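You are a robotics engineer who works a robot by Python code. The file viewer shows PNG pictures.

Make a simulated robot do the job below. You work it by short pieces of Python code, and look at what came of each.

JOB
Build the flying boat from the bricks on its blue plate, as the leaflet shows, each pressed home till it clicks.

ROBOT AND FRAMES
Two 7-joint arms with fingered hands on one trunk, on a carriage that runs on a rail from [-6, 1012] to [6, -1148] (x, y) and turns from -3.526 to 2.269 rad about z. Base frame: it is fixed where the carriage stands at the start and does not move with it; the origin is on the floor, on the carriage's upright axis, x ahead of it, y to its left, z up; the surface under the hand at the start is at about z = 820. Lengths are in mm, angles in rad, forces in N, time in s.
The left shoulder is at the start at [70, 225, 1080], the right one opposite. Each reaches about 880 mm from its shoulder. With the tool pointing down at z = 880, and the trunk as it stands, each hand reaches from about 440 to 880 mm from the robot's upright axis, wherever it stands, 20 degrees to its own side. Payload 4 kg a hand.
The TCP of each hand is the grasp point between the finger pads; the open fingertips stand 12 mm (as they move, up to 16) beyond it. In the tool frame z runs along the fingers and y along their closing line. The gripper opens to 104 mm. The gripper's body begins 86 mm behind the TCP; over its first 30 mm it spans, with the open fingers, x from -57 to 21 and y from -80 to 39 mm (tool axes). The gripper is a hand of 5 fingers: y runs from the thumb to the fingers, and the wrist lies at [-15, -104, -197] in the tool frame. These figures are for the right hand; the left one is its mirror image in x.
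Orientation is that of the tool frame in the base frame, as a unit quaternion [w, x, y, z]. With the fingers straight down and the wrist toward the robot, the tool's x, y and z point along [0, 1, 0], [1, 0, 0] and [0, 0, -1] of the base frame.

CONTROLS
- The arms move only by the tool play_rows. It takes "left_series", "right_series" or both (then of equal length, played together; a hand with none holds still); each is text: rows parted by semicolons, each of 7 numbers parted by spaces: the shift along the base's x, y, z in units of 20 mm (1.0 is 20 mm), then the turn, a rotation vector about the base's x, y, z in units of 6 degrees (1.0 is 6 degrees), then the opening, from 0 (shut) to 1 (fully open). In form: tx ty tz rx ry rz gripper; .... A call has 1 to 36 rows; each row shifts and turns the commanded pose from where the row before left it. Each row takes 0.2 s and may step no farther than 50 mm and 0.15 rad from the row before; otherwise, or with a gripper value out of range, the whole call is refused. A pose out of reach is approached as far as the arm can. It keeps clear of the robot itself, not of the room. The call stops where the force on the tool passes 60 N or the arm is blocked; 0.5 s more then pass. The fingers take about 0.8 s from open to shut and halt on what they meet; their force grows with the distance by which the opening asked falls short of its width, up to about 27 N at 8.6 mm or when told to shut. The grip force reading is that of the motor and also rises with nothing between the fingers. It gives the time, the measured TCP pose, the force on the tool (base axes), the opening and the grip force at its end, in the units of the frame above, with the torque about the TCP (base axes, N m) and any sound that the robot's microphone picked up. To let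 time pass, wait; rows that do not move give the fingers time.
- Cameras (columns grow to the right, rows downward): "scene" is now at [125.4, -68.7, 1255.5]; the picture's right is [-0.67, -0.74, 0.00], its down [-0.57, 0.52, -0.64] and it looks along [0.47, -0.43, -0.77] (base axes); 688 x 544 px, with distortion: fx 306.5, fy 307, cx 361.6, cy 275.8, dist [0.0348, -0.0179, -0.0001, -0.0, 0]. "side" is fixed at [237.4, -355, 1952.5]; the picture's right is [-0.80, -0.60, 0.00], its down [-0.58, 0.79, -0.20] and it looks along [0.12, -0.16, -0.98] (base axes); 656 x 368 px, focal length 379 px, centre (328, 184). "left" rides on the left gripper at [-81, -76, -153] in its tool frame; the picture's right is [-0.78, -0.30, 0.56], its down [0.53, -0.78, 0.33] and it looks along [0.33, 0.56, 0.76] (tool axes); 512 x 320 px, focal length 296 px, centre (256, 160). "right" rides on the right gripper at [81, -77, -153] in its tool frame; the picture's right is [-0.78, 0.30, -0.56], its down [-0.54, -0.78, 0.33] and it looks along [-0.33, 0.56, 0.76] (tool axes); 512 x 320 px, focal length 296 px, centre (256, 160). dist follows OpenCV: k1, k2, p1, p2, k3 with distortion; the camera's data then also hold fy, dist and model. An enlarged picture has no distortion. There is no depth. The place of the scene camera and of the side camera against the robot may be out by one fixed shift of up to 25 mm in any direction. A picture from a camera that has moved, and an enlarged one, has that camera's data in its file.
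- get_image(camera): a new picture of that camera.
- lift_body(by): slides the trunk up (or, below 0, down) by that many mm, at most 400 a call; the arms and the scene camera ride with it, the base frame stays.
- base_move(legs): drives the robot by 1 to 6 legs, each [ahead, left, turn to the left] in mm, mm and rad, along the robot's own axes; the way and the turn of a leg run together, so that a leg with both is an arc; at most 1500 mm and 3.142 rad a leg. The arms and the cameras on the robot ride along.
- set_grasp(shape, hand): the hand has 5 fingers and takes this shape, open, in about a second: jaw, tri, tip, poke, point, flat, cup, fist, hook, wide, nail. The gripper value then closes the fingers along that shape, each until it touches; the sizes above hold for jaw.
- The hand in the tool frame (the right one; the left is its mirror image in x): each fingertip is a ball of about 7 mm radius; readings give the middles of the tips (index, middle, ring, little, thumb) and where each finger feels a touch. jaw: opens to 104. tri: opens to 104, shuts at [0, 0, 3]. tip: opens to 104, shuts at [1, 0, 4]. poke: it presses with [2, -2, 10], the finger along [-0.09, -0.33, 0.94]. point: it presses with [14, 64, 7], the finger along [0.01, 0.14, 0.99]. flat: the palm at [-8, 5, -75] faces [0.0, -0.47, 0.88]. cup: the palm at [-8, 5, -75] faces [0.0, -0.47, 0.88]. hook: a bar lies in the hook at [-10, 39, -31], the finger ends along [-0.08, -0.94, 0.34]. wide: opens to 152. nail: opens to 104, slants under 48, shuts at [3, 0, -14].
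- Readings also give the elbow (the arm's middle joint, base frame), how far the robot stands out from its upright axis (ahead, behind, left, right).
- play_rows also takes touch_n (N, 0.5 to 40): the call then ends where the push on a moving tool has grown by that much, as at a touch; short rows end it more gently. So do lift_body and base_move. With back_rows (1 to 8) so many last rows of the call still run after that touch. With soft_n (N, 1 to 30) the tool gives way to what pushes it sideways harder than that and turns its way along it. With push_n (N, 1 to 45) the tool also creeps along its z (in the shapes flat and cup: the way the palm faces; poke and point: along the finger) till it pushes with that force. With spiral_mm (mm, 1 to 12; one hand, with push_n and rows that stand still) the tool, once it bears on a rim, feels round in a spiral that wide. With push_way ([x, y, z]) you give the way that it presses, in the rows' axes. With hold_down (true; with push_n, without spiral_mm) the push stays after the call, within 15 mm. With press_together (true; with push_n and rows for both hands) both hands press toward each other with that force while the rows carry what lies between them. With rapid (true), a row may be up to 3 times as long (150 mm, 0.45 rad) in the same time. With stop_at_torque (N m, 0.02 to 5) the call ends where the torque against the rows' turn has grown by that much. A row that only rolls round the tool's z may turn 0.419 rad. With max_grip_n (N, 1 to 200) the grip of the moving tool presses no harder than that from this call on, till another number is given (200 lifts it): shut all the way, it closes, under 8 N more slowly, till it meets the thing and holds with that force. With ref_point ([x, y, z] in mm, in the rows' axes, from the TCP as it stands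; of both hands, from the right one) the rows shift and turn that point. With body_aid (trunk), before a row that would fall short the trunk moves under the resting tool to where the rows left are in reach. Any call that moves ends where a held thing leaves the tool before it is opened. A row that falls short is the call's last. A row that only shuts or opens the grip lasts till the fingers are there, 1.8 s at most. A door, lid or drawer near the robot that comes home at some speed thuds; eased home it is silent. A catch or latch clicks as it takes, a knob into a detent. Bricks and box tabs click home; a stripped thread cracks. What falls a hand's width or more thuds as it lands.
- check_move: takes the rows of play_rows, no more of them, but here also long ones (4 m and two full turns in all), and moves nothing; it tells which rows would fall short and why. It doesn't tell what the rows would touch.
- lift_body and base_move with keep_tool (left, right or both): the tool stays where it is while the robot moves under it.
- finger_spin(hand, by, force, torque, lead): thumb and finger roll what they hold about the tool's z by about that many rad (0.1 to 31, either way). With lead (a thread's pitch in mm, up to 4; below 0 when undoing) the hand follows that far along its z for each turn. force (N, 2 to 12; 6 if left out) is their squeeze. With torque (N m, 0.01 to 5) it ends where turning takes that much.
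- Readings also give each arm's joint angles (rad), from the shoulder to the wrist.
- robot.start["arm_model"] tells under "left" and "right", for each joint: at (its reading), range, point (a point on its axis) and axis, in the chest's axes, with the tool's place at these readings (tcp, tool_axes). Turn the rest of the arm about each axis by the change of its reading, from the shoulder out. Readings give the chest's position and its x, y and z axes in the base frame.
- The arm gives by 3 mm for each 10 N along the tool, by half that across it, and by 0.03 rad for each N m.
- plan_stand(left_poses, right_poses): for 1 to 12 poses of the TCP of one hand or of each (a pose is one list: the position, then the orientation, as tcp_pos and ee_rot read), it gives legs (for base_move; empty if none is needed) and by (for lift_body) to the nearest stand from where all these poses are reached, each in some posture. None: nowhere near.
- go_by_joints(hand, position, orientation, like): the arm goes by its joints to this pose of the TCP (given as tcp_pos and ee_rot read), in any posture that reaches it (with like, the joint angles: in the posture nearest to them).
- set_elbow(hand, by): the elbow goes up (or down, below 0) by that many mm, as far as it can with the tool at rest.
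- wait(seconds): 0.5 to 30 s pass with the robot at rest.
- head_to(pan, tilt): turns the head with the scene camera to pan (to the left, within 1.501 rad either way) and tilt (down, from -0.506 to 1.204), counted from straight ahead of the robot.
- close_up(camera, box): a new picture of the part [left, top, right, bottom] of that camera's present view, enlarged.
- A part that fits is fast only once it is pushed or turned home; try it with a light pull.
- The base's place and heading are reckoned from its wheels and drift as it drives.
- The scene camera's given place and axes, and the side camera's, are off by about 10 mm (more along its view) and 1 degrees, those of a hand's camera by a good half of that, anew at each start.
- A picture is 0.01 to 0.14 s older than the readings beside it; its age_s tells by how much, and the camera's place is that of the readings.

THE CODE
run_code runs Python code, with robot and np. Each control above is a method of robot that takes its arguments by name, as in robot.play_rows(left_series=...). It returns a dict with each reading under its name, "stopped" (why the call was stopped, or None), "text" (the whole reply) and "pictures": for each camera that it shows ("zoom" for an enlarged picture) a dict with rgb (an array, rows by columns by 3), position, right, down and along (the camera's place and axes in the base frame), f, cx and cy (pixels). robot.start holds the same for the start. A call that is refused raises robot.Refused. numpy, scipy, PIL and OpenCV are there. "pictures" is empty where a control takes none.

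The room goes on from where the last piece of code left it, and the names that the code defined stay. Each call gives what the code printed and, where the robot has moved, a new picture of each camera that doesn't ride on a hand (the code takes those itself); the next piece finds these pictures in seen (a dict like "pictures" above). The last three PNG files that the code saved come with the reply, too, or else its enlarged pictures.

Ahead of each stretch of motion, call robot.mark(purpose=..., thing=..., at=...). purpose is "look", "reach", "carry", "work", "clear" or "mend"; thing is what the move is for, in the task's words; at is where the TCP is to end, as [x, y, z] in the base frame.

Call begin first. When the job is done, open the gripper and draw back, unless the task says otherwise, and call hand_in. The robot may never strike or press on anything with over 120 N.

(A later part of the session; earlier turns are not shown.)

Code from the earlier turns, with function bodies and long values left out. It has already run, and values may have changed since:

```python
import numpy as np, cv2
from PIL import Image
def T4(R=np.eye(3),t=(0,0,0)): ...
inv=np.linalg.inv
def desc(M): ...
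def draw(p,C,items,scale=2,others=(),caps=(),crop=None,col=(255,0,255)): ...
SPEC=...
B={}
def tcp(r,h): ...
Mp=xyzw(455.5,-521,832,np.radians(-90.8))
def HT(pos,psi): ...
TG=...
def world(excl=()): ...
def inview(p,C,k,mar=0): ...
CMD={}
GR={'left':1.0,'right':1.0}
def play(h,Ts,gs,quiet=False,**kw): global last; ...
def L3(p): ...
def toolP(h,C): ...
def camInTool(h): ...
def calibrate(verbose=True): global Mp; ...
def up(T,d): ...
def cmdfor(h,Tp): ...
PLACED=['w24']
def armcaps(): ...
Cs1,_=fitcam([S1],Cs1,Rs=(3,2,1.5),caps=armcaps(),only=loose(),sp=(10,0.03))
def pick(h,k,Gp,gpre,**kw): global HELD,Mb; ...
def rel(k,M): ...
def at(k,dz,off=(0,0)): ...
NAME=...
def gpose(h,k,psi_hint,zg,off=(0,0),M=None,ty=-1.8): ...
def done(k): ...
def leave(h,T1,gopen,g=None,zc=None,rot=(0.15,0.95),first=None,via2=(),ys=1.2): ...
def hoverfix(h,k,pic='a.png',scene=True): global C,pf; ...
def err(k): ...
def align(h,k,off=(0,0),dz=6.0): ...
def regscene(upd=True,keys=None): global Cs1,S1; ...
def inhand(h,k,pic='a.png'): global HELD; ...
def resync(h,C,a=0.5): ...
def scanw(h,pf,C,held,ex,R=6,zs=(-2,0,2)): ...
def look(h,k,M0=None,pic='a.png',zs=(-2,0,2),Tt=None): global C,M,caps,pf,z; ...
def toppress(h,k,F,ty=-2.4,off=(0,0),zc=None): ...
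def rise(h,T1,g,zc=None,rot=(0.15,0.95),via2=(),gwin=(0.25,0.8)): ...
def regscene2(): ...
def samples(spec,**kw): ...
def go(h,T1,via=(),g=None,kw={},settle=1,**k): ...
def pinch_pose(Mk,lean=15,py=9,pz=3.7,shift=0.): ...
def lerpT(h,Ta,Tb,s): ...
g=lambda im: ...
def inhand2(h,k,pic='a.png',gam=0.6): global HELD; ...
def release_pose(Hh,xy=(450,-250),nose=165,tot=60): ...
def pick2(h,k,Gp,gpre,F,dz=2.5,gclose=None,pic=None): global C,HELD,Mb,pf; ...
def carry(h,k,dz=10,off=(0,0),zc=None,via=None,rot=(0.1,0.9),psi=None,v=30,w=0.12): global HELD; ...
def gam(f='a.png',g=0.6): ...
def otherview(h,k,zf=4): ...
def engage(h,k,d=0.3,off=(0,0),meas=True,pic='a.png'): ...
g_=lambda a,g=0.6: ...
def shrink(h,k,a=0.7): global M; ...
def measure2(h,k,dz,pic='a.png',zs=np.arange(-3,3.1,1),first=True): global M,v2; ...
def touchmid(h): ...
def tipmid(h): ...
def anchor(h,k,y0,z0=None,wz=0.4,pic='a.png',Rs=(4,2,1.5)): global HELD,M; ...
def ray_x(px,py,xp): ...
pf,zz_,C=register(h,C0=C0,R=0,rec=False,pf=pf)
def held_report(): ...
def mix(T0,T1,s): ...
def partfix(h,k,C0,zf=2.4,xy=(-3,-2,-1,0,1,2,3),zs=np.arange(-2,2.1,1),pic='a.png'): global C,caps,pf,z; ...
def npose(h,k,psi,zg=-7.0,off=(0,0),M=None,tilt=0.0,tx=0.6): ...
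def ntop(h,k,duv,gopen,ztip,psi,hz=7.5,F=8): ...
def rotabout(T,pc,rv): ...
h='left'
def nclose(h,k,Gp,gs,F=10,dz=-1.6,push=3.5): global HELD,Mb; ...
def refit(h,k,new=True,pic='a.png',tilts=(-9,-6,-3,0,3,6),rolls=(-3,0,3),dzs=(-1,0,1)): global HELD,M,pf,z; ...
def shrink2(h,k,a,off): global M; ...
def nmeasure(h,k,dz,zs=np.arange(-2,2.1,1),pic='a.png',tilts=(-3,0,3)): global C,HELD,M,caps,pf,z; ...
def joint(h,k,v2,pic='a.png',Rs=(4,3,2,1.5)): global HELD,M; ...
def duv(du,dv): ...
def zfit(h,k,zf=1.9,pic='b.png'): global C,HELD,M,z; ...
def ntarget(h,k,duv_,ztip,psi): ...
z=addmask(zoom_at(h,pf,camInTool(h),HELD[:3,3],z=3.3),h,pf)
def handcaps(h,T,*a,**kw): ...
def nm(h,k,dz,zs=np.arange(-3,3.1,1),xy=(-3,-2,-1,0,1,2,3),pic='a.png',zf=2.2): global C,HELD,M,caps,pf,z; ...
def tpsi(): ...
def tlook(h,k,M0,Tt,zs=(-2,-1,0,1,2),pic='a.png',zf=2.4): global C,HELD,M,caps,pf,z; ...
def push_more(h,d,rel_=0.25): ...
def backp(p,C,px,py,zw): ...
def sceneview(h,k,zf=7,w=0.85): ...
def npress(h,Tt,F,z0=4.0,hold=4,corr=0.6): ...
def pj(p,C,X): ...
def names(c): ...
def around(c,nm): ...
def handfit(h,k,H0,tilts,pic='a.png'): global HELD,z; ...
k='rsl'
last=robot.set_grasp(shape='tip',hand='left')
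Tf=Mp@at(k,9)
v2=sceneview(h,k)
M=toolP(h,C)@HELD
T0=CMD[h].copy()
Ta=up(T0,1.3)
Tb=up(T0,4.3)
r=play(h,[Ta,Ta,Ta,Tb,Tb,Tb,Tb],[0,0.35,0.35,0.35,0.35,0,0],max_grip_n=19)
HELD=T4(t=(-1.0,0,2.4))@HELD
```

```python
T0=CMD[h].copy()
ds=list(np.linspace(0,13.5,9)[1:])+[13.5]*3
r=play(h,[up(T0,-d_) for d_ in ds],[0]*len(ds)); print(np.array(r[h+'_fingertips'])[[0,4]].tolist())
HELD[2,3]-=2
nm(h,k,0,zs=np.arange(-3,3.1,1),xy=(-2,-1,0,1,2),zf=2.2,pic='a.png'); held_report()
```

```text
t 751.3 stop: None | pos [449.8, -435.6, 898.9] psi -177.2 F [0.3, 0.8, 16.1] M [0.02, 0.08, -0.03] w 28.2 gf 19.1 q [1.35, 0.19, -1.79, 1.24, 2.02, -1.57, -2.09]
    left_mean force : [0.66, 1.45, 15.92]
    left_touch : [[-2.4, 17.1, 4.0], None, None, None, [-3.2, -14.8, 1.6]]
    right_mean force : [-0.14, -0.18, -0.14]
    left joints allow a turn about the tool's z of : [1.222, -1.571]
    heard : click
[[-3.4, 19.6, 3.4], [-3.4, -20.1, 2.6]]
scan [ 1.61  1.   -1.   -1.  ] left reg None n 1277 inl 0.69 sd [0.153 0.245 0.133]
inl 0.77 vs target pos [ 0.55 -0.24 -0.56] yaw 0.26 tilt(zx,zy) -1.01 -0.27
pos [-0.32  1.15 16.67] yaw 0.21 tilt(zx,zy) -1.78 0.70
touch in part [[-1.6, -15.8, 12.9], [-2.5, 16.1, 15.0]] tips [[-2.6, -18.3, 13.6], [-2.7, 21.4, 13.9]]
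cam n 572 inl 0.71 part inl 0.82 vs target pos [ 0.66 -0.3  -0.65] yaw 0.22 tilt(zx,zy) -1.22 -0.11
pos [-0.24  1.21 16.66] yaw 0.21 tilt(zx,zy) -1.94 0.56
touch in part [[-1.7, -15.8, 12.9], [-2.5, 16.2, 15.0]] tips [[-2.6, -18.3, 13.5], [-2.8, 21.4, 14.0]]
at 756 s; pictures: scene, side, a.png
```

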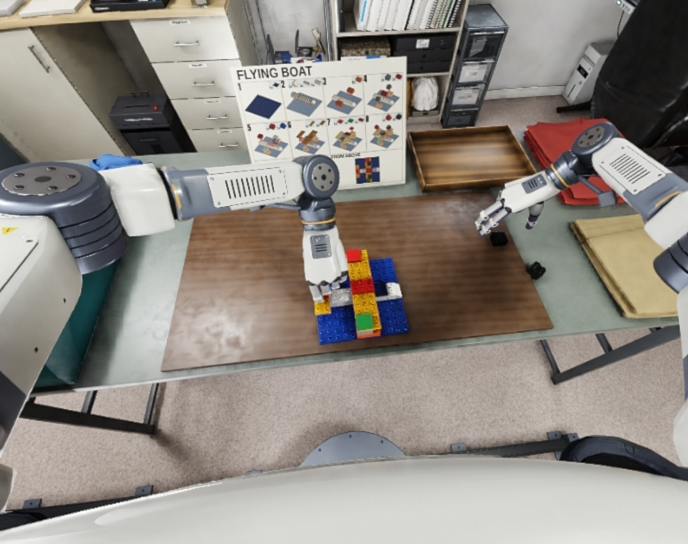

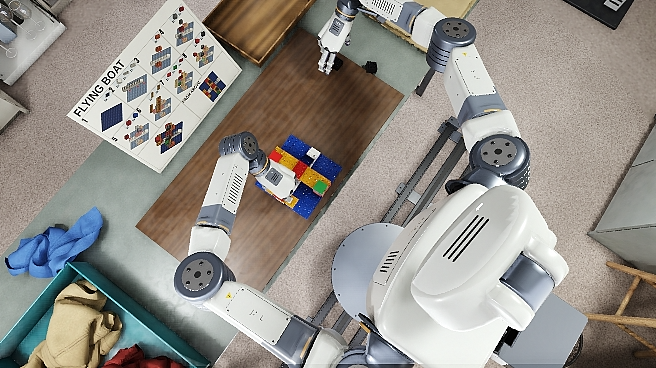

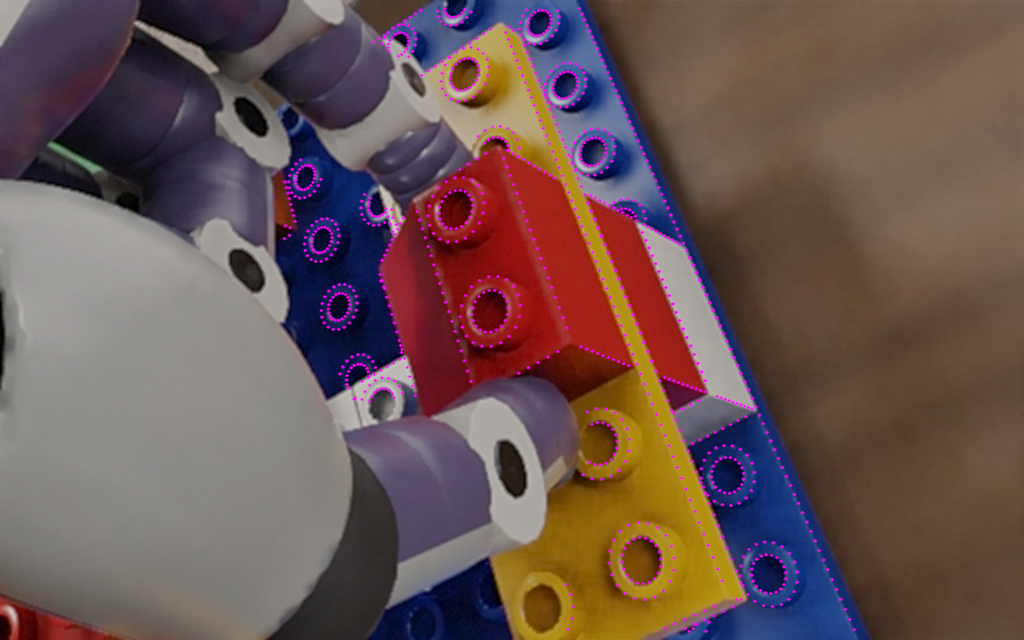

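```python
import inspect
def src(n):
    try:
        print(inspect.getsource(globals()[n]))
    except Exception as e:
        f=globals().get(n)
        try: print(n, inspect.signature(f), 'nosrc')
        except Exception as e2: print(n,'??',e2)
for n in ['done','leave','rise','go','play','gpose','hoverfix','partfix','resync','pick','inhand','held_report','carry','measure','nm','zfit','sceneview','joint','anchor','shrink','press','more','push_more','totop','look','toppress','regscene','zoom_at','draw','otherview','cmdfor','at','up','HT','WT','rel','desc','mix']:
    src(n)
```

```text
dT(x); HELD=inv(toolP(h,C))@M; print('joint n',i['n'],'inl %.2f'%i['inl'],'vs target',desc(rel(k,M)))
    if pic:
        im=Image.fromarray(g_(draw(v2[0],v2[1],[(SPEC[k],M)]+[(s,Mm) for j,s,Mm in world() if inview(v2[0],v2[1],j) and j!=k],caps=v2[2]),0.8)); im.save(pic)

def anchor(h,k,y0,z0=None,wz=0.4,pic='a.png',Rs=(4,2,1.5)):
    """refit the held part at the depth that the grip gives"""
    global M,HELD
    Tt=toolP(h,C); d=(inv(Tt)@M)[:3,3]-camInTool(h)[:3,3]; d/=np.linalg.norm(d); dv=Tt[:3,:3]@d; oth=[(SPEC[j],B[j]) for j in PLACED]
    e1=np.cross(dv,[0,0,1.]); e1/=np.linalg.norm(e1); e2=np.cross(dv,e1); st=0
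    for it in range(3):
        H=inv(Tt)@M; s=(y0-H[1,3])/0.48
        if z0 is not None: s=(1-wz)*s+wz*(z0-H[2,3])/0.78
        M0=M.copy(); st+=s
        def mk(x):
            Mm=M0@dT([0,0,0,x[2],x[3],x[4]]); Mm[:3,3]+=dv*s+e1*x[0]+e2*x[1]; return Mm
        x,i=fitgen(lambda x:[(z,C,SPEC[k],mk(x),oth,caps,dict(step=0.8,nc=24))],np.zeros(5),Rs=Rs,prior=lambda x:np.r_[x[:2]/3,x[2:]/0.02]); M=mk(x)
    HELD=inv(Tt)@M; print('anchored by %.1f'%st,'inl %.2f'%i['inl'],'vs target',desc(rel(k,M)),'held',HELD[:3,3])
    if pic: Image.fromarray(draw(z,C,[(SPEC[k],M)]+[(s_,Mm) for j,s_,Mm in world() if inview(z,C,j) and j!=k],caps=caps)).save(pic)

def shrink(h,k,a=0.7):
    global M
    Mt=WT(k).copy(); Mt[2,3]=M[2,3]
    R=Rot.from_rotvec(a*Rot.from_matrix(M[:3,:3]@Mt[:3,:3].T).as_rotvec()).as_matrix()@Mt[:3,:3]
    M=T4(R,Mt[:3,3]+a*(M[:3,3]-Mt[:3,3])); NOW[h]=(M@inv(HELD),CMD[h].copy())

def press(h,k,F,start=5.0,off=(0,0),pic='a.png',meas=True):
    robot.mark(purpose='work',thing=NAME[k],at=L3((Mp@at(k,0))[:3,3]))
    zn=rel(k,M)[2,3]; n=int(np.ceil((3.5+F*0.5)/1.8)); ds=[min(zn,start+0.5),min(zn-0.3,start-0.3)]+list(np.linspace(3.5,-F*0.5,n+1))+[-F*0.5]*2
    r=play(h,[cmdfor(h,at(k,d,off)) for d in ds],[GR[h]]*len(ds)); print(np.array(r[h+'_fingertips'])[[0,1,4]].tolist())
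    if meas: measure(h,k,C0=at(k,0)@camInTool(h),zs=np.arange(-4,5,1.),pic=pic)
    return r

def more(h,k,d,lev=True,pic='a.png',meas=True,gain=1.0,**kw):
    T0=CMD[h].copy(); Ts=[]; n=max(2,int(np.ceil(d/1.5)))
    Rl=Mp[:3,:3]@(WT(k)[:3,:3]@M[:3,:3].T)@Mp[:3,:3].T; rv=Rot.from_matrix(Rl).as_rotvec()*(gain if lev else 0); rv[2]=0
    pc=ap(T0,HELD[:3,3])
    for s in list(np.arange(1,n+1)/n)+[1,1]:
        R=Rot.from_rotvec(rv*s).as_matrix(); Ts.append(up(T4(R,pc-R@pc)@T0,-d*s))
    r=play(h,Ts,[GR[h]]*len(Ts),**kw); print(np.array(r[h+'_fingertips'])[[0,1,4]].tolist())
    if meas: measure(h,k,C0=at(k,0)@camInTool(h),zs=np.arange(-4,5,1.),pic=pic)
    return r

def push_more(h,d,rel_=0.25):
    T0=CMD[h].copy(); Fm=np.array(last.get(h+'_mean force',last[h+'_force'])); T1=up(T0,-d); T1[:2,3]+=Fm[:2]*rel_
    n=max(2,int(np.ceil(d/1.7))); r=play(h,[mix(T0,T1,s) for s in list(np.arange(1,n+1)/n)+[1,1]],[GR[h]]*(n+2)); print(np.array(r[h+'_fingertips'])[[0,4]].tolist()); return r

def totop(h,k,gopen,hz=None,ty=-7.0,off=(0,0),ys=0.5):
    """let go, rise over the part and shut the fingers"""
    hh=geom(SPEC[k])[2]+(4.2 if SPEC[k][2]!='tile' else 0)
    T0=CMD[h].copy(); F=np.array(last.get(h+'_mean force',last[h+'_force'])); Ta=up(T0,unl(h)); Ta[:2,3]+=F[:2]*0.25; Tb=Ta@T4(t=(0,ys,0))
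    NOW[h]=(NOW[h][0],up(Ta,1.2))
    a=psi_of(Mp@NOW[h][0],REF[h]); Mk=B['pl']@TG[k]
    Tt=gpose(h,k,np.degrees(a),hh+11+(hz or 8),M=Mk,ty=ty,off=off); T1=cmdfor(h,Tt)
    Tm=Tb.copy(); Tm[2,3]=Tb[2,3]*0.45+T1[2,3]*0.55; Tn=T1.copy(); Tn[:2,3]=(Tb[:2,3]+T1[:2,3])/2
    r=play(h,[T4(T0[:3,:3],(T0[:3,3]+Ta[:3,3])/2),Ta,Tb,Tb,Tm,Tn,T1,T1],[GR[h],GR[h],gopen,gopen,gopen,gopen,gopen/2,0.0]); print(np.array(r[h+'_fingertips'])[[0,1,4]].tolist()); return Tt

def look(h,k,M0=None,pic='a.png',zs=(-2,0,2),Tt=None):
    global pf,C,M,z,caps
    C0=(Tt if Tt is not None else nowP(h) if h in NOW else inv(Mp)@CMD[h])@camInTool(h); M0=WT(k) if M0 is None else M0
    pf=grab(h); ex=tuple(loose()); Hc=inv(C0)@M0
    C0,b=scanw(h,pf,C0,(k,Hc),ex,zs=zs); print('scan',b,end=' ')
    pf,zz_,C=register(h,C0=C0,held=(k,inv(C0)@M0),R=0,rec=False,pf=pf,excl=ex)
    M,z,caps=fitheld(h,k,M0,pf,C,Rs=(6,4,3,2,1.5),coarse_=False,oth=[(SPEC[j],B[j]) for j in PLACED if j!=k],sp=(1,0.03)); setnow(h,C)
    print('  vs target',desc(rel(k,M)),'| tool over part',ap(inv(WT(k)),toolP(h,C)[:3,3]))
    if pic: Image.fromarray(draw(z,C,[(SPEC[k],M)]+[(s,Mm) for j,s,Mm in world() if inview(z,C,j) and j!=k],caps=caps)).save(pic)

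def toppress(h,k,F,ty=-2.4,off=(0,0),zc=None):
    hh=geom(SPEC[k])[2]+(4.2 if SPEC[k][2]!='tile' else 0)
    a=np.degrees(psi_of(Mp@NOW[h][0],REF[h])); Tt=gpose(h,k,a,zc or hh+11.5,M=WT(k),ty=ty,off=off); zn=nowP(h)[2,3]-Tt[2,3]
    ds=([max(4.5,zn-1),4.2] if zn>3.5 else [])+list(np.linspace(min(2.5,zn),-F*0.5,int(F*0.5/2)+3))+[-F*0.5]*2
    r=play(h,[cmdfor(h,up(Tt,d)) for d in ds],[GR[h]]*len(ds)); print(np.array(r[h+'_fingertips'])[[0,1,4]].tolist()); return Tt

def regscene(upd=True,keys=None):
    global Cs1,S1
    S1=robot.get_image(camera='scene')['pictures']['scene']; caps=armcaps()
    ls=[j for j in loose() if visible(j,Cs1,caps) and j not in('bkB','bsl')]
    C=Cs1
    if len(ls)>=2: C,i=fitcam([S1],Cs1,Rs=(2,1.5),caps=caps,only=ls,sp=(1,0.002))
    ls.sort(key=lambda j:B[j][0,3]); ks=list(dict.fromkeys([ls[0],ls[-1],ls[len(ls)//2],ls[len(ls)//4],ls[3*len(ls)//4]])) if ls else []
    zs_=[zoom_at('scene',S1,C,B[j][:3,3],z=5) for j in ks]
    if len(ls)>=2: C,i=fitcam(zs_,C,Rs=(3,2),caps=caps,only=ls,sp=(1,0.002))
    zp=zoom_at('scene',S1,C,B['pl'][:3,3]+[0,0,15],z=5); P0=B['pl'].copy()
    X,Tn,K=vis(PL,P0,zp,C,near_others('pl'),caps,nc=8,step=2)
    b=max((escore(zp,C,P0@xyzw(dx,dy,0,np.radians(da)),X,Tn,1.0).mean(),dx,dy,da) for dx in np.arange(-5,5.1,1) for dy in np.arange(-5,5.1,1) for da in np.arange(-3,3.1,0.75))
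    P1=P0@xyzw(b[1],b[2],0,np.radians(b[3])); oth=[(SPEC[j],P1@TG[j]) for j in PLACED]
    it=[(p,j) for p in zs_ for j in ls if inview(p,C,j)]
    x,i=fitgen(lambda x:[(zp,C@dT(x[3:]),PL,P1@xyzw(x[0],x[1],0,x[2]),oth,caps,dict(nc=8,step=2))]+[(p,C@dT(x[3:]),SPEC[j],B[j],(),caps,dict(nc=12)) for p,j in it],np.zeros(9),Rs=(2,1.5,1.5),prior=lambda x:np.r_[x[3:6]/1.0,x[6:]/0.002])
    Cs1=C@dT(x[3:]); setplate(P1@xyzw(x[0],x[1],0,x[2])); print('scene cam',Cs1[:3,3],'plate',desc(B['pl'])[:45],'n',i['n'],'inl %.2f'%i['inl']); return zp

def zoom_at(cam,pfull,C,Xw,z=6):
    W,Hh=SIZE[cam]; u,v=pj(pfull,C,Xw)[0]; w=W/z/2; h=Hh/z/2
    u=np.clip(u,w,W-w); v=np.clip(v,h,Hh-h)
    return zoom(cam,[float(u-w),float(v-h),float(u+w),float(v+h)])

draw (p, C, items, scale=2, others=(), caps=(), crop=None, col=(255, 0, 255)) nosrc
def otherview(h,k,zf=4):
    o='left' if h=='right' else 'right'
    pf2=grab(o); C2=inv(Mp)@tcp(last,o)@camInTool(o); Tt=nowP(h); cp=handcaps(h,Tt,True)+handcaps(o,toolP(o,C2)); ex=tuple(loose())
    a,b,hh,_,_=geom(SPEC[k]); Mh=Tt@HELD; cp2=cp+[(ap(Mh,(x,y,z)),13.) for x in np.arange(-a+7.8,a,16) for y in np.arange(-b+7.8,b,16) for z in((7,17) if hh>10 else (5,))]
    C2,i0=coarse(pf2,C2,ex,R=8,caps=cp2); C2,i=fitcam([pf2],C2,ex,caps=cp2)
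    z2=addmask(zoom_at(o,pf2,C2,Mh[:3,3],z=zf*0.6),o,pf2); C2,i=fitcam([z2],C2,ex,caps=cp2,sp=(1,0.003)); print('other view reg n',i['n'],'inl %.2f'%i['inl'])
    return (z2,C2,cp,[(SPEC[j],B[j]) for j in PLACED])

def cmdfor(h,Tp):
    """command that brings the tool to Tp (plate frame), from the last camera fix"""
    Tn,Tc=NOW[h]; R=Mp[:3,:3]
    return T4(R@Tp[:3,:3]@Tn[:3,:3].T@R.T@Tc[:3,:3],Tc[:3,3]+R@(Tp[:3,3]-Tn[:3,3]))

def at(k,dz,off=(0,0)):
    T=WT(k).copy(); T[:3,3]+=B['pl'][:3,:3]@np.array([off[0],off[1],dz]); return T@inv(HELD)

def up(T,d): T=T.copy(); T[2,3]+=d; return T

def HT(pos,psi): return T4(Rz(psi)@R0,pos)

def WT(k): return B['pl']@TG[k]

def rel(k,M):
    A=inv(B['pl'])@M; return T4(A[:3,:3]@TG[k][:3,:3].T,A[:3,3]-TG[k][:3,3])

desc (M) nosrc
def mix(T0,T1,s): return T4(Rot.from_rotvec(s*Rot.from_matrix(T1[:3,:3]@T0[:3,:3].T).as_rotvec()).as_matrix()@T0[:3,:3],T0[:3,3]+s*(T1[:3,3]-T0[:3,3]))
at 756 s; pictures: none, as the robot has not moved
```

```python
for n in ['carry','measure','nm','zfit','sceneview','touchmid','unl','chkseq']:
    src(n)
print(h,k,GR,PLACED)
for j in ['bkA','bkB']: print(j,SPEC[j],NAME[j],desc(Mp@B[j]),'|',desc(B[j]),'| TG',desc(TG[j]))
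print(last['text'][:1800])
```

```text
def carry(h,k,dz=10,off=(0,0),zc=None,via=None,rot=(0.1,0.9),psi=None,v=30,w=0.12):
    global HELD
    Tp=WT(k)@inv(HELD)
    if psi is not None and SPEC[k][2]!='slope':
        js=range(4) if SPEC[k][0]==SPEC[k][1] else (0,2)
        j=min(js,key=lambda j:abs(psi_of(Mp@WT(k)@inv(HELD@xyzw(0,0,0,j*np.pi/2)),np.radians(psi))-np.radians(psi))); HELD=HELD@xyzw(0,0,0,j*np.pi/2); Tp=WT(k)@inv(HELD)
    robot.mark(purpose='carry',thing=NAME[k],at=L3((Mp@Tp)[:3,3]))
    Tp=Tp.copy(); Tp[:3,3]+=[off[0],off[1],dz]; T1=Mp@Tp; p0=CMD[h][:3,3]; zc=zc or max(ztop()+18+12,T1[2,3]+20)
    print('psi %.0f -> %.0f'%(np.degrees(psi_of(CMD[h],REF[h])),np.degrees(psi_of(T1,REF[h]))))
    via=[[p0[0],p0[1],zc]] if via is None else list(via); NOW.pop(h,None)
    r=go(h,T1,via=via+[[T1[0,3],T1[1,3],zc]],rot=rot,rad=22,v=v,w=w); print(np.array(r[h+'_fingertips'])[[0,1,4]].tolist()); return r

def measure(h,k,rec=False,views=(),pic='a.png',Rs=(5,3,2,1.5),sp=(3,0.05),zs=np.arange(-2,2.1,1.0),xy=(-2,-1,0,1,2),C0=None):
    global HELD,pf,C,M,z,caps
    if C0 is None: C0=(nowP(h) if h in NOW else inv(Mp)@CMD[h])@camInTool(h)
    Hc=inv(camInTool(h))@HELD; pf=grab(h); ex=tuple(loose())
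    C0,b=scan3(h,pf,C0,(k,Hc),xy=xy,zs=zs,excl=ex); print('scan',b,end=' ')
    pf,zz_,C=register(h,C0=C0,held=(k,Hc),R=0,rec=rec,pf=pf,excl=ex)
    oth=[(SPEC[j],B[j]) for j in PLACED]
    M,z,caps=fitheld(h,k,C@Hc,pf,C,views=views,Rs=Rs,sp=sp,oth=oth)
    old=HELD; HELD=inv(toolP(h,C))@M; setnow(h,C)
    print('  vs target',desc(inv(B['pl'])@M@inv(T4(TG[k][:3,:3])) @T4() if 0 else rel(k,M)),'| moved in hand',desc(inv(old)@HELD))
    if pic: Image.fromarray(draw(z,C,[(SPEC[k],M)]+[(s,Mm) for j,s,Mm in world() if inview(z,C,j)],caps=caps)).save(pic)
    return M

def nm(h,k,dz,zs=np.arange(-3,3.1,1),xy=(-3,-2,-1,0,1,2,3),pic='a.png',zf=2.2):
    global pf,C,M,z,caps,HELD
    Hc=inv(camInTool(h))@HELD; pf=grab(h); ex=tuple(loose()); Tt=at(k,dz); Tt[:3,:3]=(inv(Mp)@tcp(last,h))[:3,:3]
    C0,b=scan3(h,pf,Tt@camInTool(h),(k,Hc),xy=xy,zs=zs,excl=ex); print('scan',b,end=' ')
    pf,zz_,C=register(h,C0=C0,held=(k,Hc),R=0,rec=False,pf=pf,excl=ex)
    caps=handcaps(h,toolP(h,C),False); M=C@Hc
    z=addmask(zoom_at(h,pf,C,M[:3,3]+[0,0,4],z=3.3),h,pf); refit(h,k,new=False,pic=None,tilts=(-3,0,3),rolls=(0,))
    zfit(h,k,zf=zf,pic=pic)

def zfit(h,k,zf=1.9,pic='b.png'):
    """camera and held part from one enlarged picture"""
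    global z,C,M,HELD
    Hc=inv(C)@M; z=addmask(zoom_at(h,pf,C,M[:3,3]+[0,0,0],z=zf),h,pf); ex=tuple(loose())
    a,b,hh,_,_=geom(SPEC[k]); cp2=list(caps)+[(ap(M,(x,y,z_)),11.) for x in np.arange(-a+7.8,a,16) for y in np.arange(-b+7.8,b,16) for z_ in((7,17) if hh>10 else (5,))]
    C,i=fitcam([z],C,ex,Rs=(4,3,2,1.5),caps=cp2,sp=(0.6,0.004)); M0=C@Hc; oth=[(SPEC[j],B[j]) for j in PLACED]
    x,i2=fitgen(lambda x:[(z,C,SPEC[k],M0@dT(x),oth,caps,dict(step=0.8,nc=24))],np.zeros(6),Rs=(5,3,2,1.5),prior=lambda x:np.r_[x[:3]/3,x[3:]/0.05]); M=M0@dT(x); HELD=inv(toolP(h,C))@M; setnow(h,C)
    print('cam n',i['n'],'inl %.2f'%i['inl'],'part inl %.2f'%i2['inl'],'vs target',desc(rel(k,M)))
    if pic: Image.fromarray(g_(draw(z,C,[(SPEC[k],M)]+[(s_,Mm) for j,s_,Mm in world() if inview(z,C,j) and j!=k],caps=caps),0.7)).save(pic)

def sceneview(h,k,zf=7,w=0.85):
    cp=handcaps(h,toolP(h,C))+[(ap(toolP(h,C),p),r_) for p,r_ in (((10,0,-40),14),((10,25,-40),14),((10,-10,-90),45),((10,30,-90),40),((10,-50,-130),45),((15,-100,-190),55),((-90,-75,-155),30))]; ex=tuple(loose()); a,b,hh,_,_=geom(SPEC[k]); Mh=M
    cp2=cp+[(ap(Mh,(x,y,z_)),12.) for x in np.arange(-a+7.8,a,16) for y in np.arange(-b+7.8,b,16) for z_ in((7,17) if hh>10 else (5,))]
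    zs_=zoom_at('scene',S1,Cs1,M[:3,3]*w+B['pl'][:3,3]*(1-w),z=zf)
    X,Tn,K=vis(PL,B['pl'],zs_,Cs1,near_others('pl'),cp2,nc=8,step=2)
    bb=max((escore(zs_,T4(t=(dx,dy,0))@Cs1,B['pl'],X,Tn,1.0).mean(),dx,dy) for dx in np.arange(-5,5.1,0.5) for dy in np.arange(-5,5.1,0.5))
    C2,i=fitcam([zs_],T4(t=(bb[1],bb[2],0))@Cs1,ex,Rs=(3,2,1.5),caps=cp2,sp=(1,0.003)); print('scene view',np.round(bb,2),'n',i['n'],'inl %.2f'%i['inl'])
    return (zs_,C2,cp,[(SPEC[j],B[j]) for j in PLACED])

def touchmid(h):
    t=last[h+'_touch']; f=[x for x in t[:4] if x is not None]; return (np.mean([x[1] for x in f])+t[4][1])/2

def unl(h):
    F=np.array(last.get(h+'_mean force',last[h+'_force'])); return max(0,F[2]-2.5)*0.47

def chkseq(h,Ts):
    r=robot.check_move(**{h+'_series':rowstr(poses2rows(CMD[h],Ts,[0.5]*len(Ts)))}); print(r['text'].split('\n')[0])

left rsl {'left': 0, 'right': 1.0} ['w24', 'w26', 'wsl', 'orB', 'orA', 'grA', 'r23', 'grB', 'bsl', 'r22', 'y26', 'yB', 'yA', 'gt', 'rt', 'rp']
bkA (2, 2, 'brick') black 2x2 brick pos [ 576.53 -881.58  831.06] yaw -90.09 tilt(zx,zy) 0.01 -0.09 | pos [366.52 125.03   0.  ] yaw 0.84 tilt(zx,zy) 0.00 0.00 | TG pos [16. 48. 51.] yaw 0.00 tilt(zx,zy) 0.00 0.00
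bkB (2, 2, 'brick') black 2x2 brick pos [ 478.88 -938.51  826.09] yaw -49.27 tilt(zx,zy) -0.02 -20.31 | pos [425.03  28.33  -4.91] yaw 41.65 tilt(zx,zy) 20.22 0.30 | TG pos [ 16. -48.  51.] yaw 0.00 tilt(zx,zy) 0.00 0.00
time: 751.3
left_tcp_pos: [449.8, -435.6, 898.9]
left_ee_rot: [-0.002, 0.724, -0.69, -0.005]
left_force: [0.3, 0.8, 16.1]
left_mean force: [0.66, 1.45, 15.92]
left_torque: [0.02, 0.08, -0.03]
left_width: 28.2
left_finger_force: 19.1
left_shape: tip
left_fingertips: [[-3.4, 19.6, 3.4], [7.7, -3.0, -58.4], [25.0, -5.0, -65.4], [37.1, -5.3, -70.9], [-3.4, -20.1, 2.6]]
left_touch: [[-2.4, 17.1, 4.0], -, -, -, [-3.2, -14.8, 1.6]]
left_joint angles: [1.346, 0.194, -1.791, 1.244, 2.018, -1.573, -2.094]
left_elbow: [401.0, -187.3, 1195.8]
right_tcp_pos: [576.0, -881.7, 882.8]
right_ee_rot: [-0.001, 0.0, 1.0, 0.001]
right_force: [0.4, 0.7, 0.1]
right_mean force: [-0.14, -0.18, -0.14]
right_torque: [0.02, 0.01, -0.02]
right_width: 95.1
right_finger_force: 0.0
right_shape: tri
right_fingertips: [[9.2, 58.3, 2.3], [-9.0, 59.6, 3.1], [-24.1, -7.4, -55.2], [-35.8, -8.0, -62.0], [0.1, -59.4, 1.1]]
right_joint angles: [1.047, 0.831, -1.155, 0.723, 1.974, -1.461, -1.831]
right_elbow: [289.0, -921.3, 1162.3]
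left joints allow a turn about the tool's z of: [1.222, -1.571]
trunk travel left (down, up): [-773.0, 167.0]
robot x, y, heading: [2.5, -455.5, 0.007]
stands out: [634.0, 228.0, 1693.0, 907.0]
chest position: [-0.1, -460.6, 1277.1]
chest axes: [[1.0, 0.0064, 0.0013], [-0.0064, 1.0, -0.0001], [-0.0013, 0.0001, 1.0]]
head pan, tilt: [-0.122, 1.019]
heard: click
at 756 s; pictures: none, as the robot has not moved
```

```python
done('rsl')
T1=HT([475,-305,945],np.radians(-125))
robot.mark(purpose='clear',thing=NAME['rsl'],at=[475,-305,945])
r=leave('left',T1,0.42,g=0.6,ys=0)
print(r['stopped'],r['left_tcp_pos'],r['left_force'])
zp=regscene()
Image.fromarray(g_(draw(zp,Cs1,[(s,Mm) for j,s,Mm in world() if inview(zp,Cs1,j)],caps=armcaps()),0.8)).save('a.png')
Image.fromarray(zp['rgb']).save('b.png')
```

```text
t 759.9 stop: None | pos [475.0, -304.7, 944.7] psi -124.7 F [-0.1, -0.7, 0.0] M [0.02, 0.02, 0.03] w 58.2 gf 0.0 q [1.4, 0.76, -1.72, 1.57, 2.12, -1.23, -1.56]
    left joints allow a turn about the tool's z of : [1.92, -1.047]
None [475.0, -304.7, 944.7] [-0.1, -0.7, 0.0]
scene cam [ -24.995 -320.052  624.219] plate pos [ 1.78 -4.94  0.  ] yaw 3.78 tilt(zx,zy)  n 1738 inl 0.90
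at 760 s; pictures: scene, side, a.png, b.png
```

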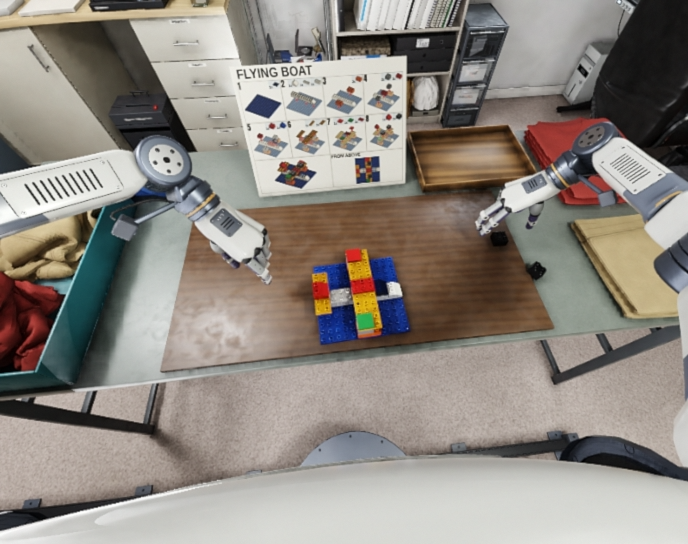

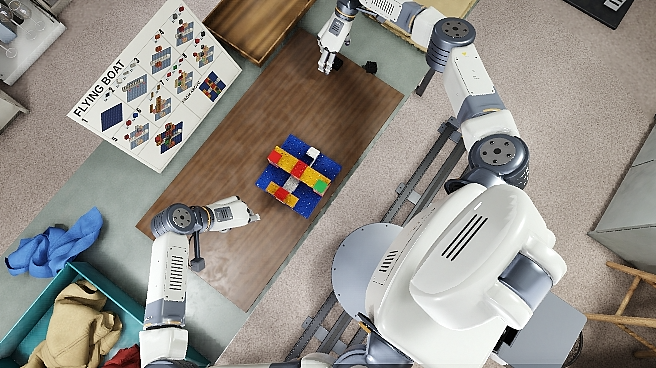

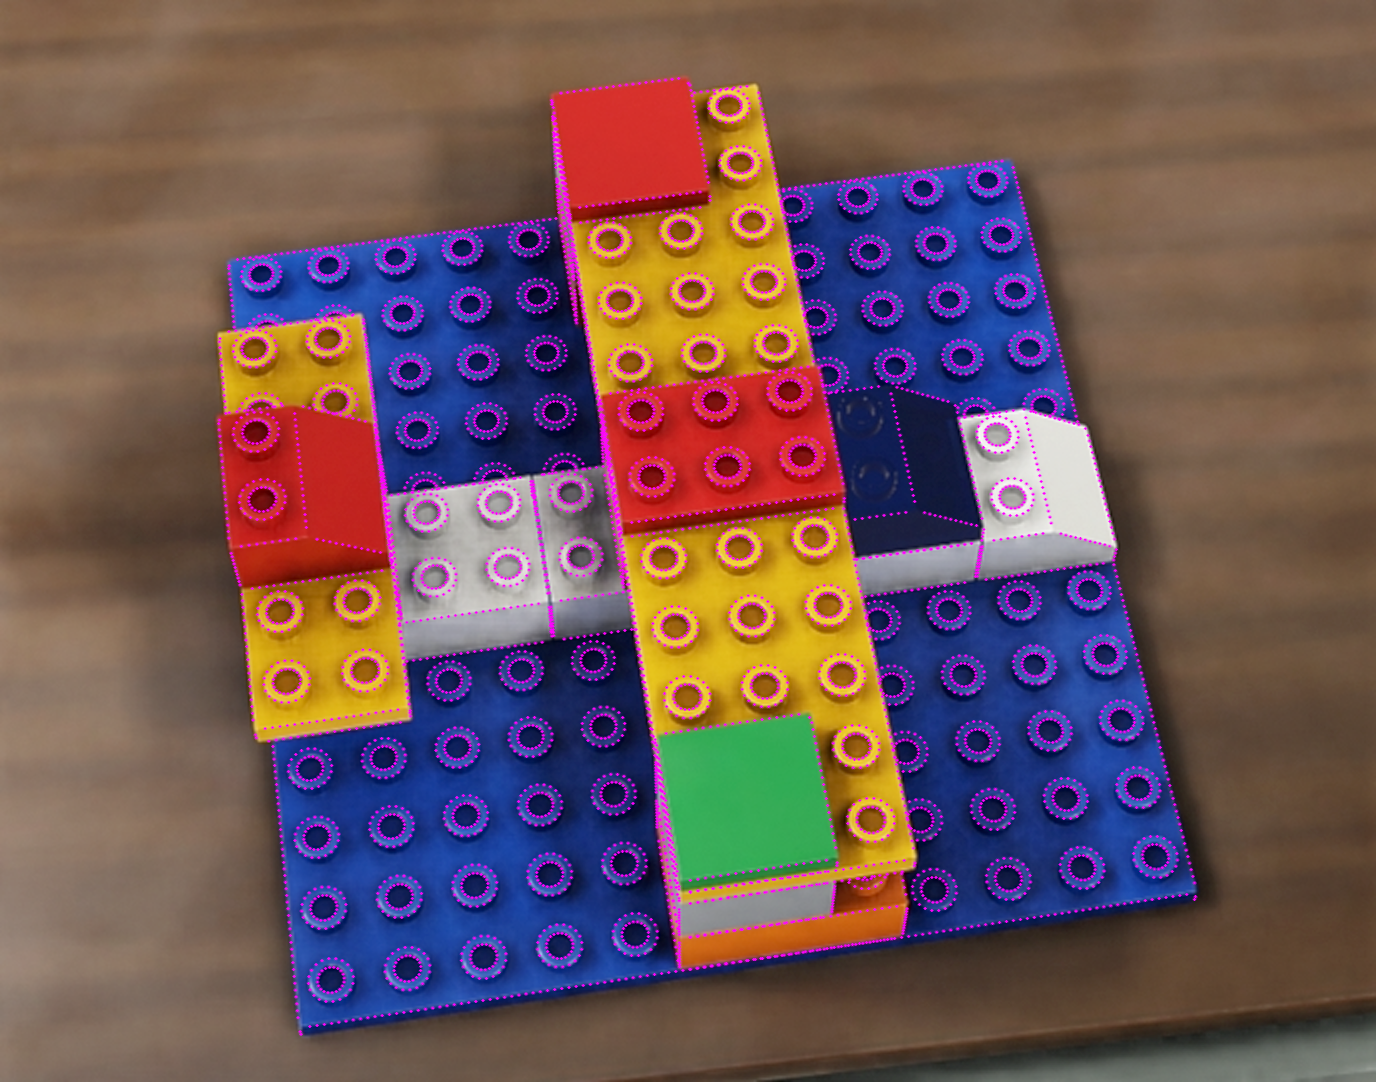

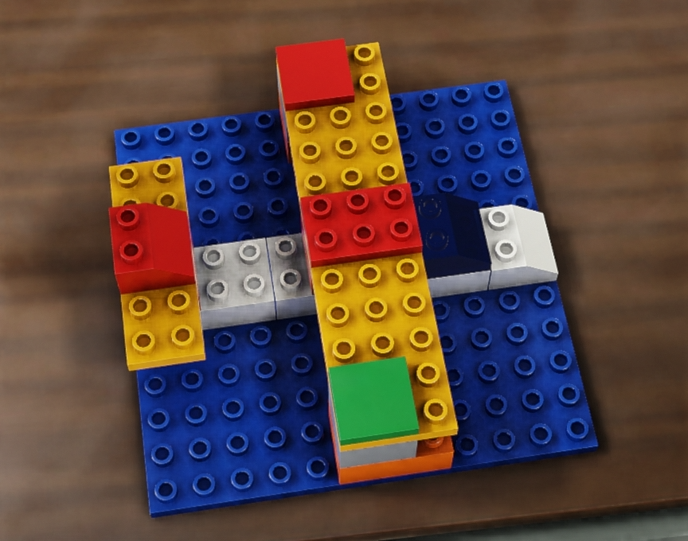

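```python
p=robot.close_up(camera='scene',box=[335,128,410,187])['pictures']['zoom']; Image.fromarray(p['rgb']).resize((1032,816),Image.LANCZOS).save('b.png')
p=robot.close_up(camera='scene',box=[345,65,415,120])['pictures']['zoom']; Image.fromarray(p['rgb']).resize((1032,816),Image.LANCZOS).save('c.png')
h='right'; k='bkA'
hoverfix(h,k,scene=False)
```

```text
right reg (-3, -2, 1.34, 0.83) n 688 inl 0.55 sd [0.47  0.665 0.193]
vision-cmd [ 0.395 -0.867  2.467] [ 0.512 -1.693 -0.099] reading-cmd [ 1.753  2.188 -1.681]
brick refit [-0.02   0.155] -0.17 inl 0.49
tool in brick pos [ 2.25  0.41 55.45] yaw -90.10 tilt(zx,zy) -0.52 1.71
at 766 s; pictures: b.png, c.png, a.png
```

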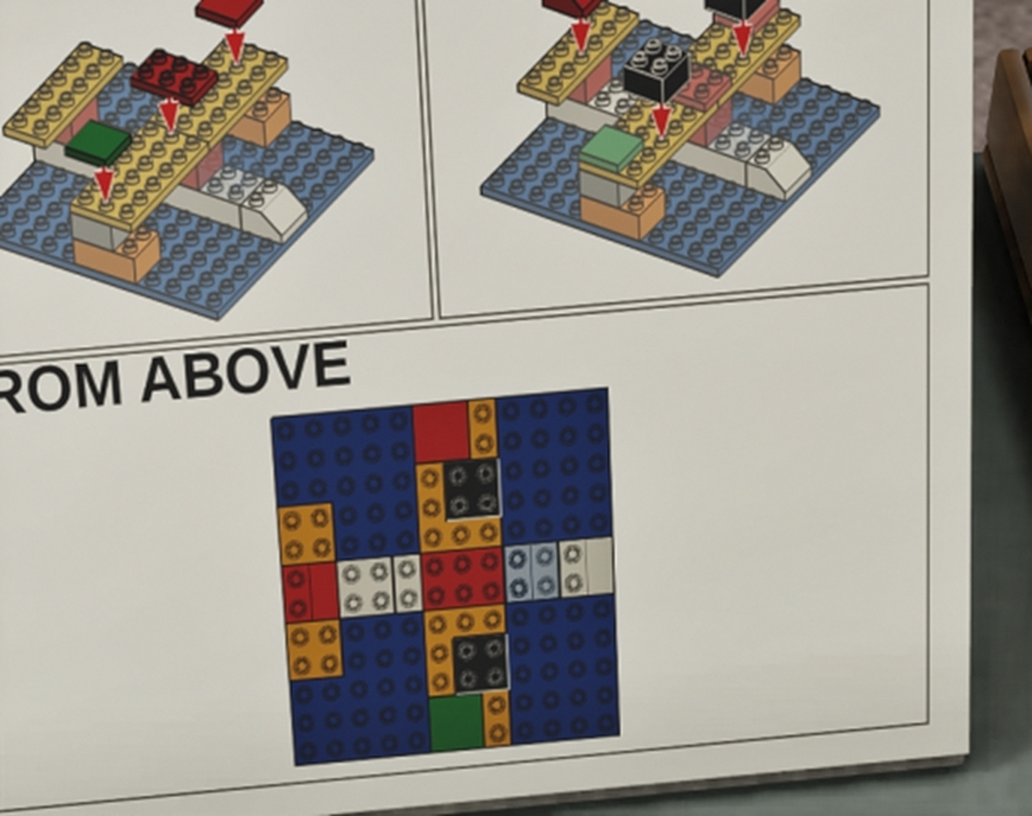

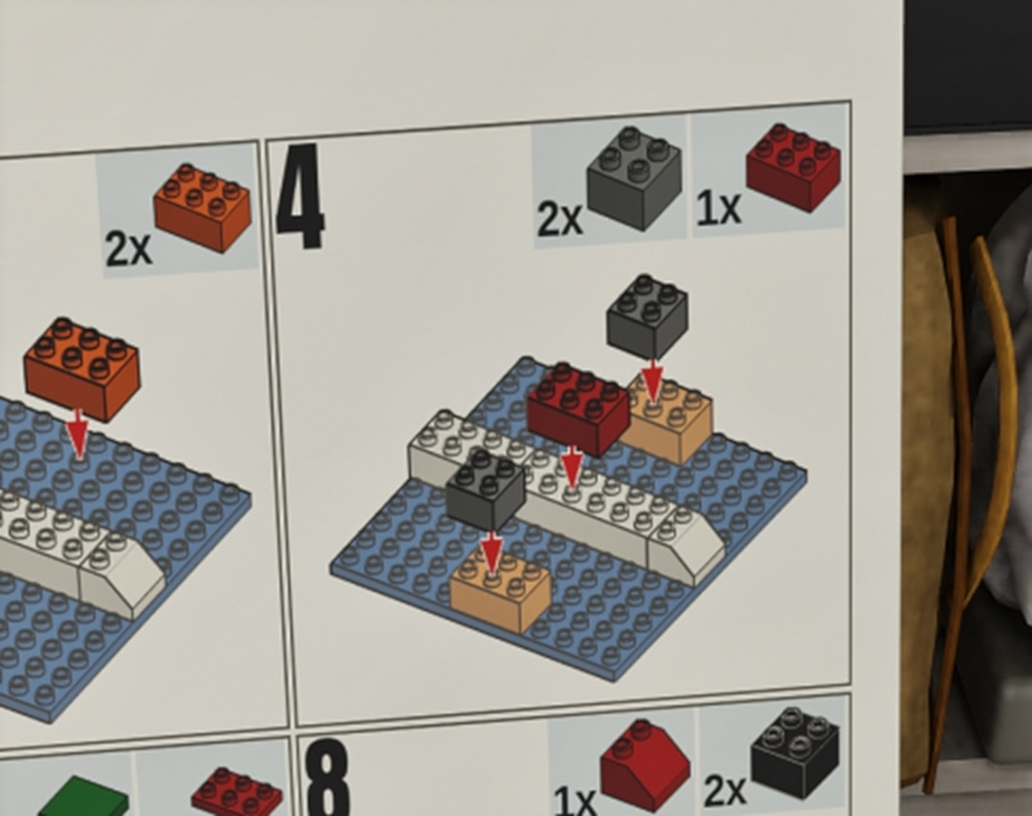

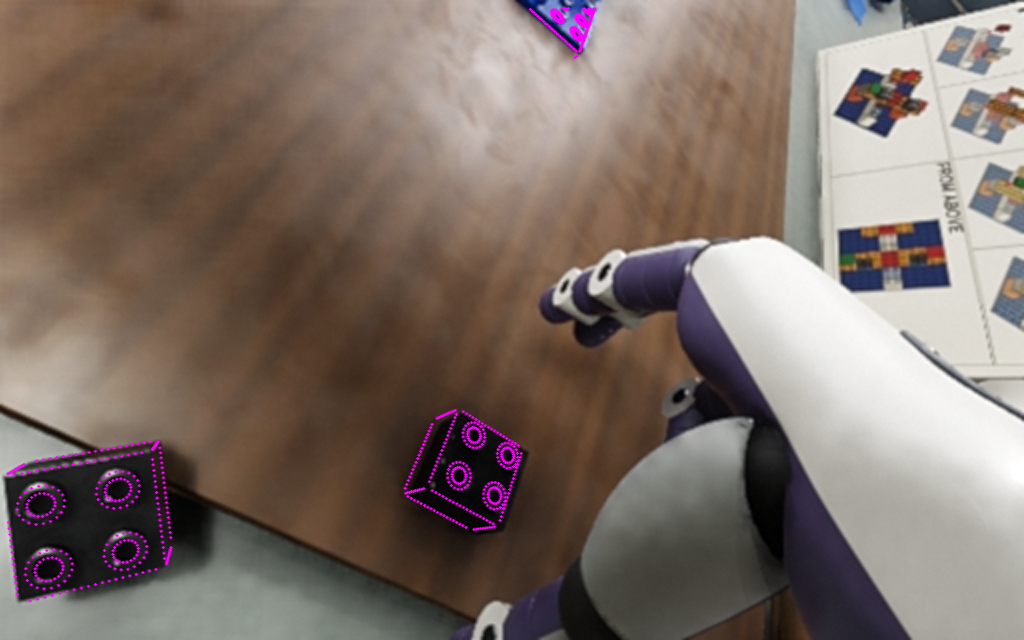

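```python
C0=inv(Mp)@tcp(last,h)@camInTool(h)
print('reading tool in part',desc(inv(B[k])@toolP(h,C0)),'| cmd',desc(inv(B[k])@inv(Mp)@CMD[h]))
partfix(h,k,inv(Mp)@CMD[h]@camInTool(h),zf=4,xy=(-4,-3,-2,-1,0,1,2,3,4),pic='a.png')
Image.fromarray(g_(z['rgb'],0.5)).save('b.png')
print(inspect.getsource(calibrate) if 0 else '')
```

```text
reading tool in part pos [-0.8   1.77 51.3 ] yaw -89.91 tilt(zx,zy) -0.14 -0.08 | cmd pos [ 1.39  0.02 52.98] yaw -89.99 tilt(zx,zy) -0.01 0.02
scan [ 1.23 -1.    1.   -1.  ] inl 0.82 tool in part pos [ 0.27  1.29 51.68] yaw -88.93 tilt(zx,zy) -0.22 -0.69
at 769 s; pictures: a.png, b.png
```

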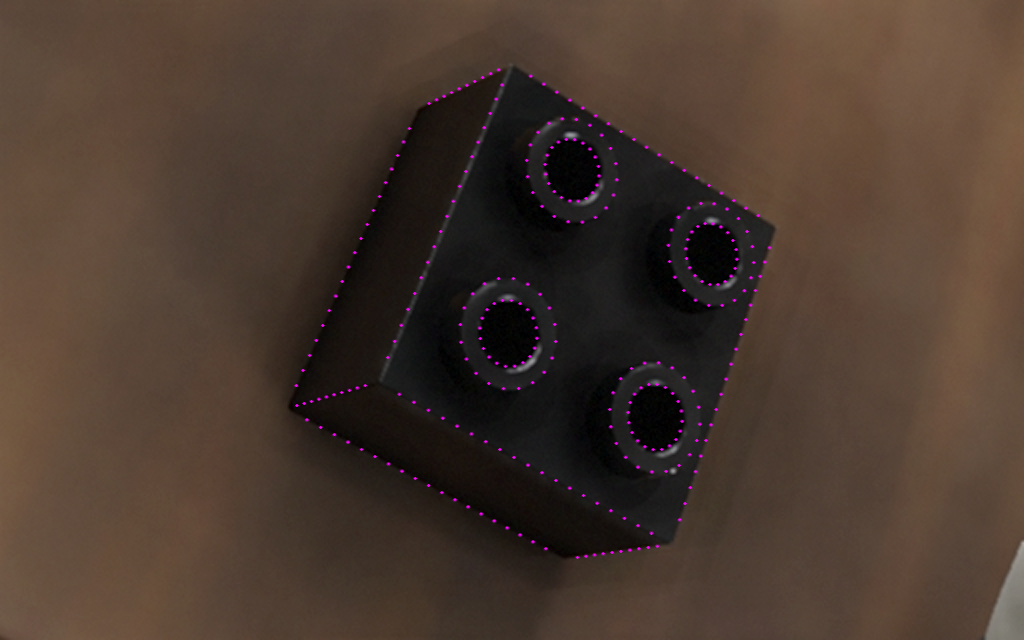

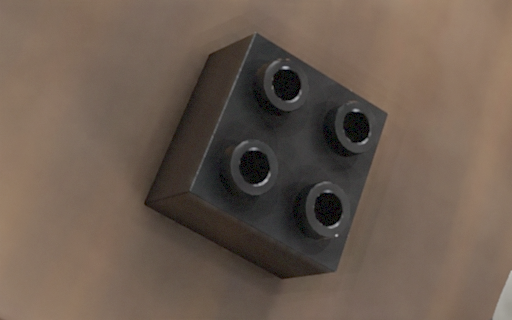

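```python
resync(h,C)
Gp=gpose(h,k,90,17.6,ty=-1.4)
robot.mark(purpose='reach',thing=NAME[k],at=L3((Mp@Gp)[:3,3]))
r=pick(h,k,Gp,gpre=0.46,max_grip_n=19)
print(r['right_touch'])
inhand(h,k); held_report()
```

```text
t 771.8 stop: None | pos [576.0, -881.8, 849.6] psi 89.1 F [0.2, 0.0, -0.3] M [0.02, -0.05, -0.02] w 27.8 gf 18.9 q [1.0, 0.79, -1.14, 0.65, 1.97, -1.42, -1.89]
    left_mean force : [-0.02, -0.1, -0.13]
    right_mean force : [0.27, -0.16, 0.4]
    right_touch : [[9.3, 17.1, 4.3], [-7.6, 17.0, 2.7], None, None, [1.2, -14.4, 2.2]]
    right joints allow a turn about the tool's z of : [1.047, -0.349]
[[8.4, 21.0, 4.4], [-7.3, 20.6, 2.9], [1.5, -20.6, 1.6]]
[[9.3, 17.1, 4.3], [-7.6, 17.0, 2.7], None, None, [1.2, -14.4, 2.2]]
held fit n 383 inl 0.71 med 0.34 sd [0.172 0.143 0.254] [0.189 0.225 0.149]
  moved in hand pos [-0.07 -0.06 -0.2 ] yaw -1.51 tilt(zx,zy) -0.83 -0.56 | tool in brick [ 1.724  0.285 17.779]
pos [ 0.06  1.47 17.8 ] yaw -88.49 tilt(zx,zy) 0.56 0.83
touch in part [[-15.2, -9.5, 13.8], [16.1, -0.6, 15.4]] tips [[-19.1, -8.7, 13.8], [22.3, -0.7, 15.9]]
at 772 s; pictures: scene, side, a.png
```

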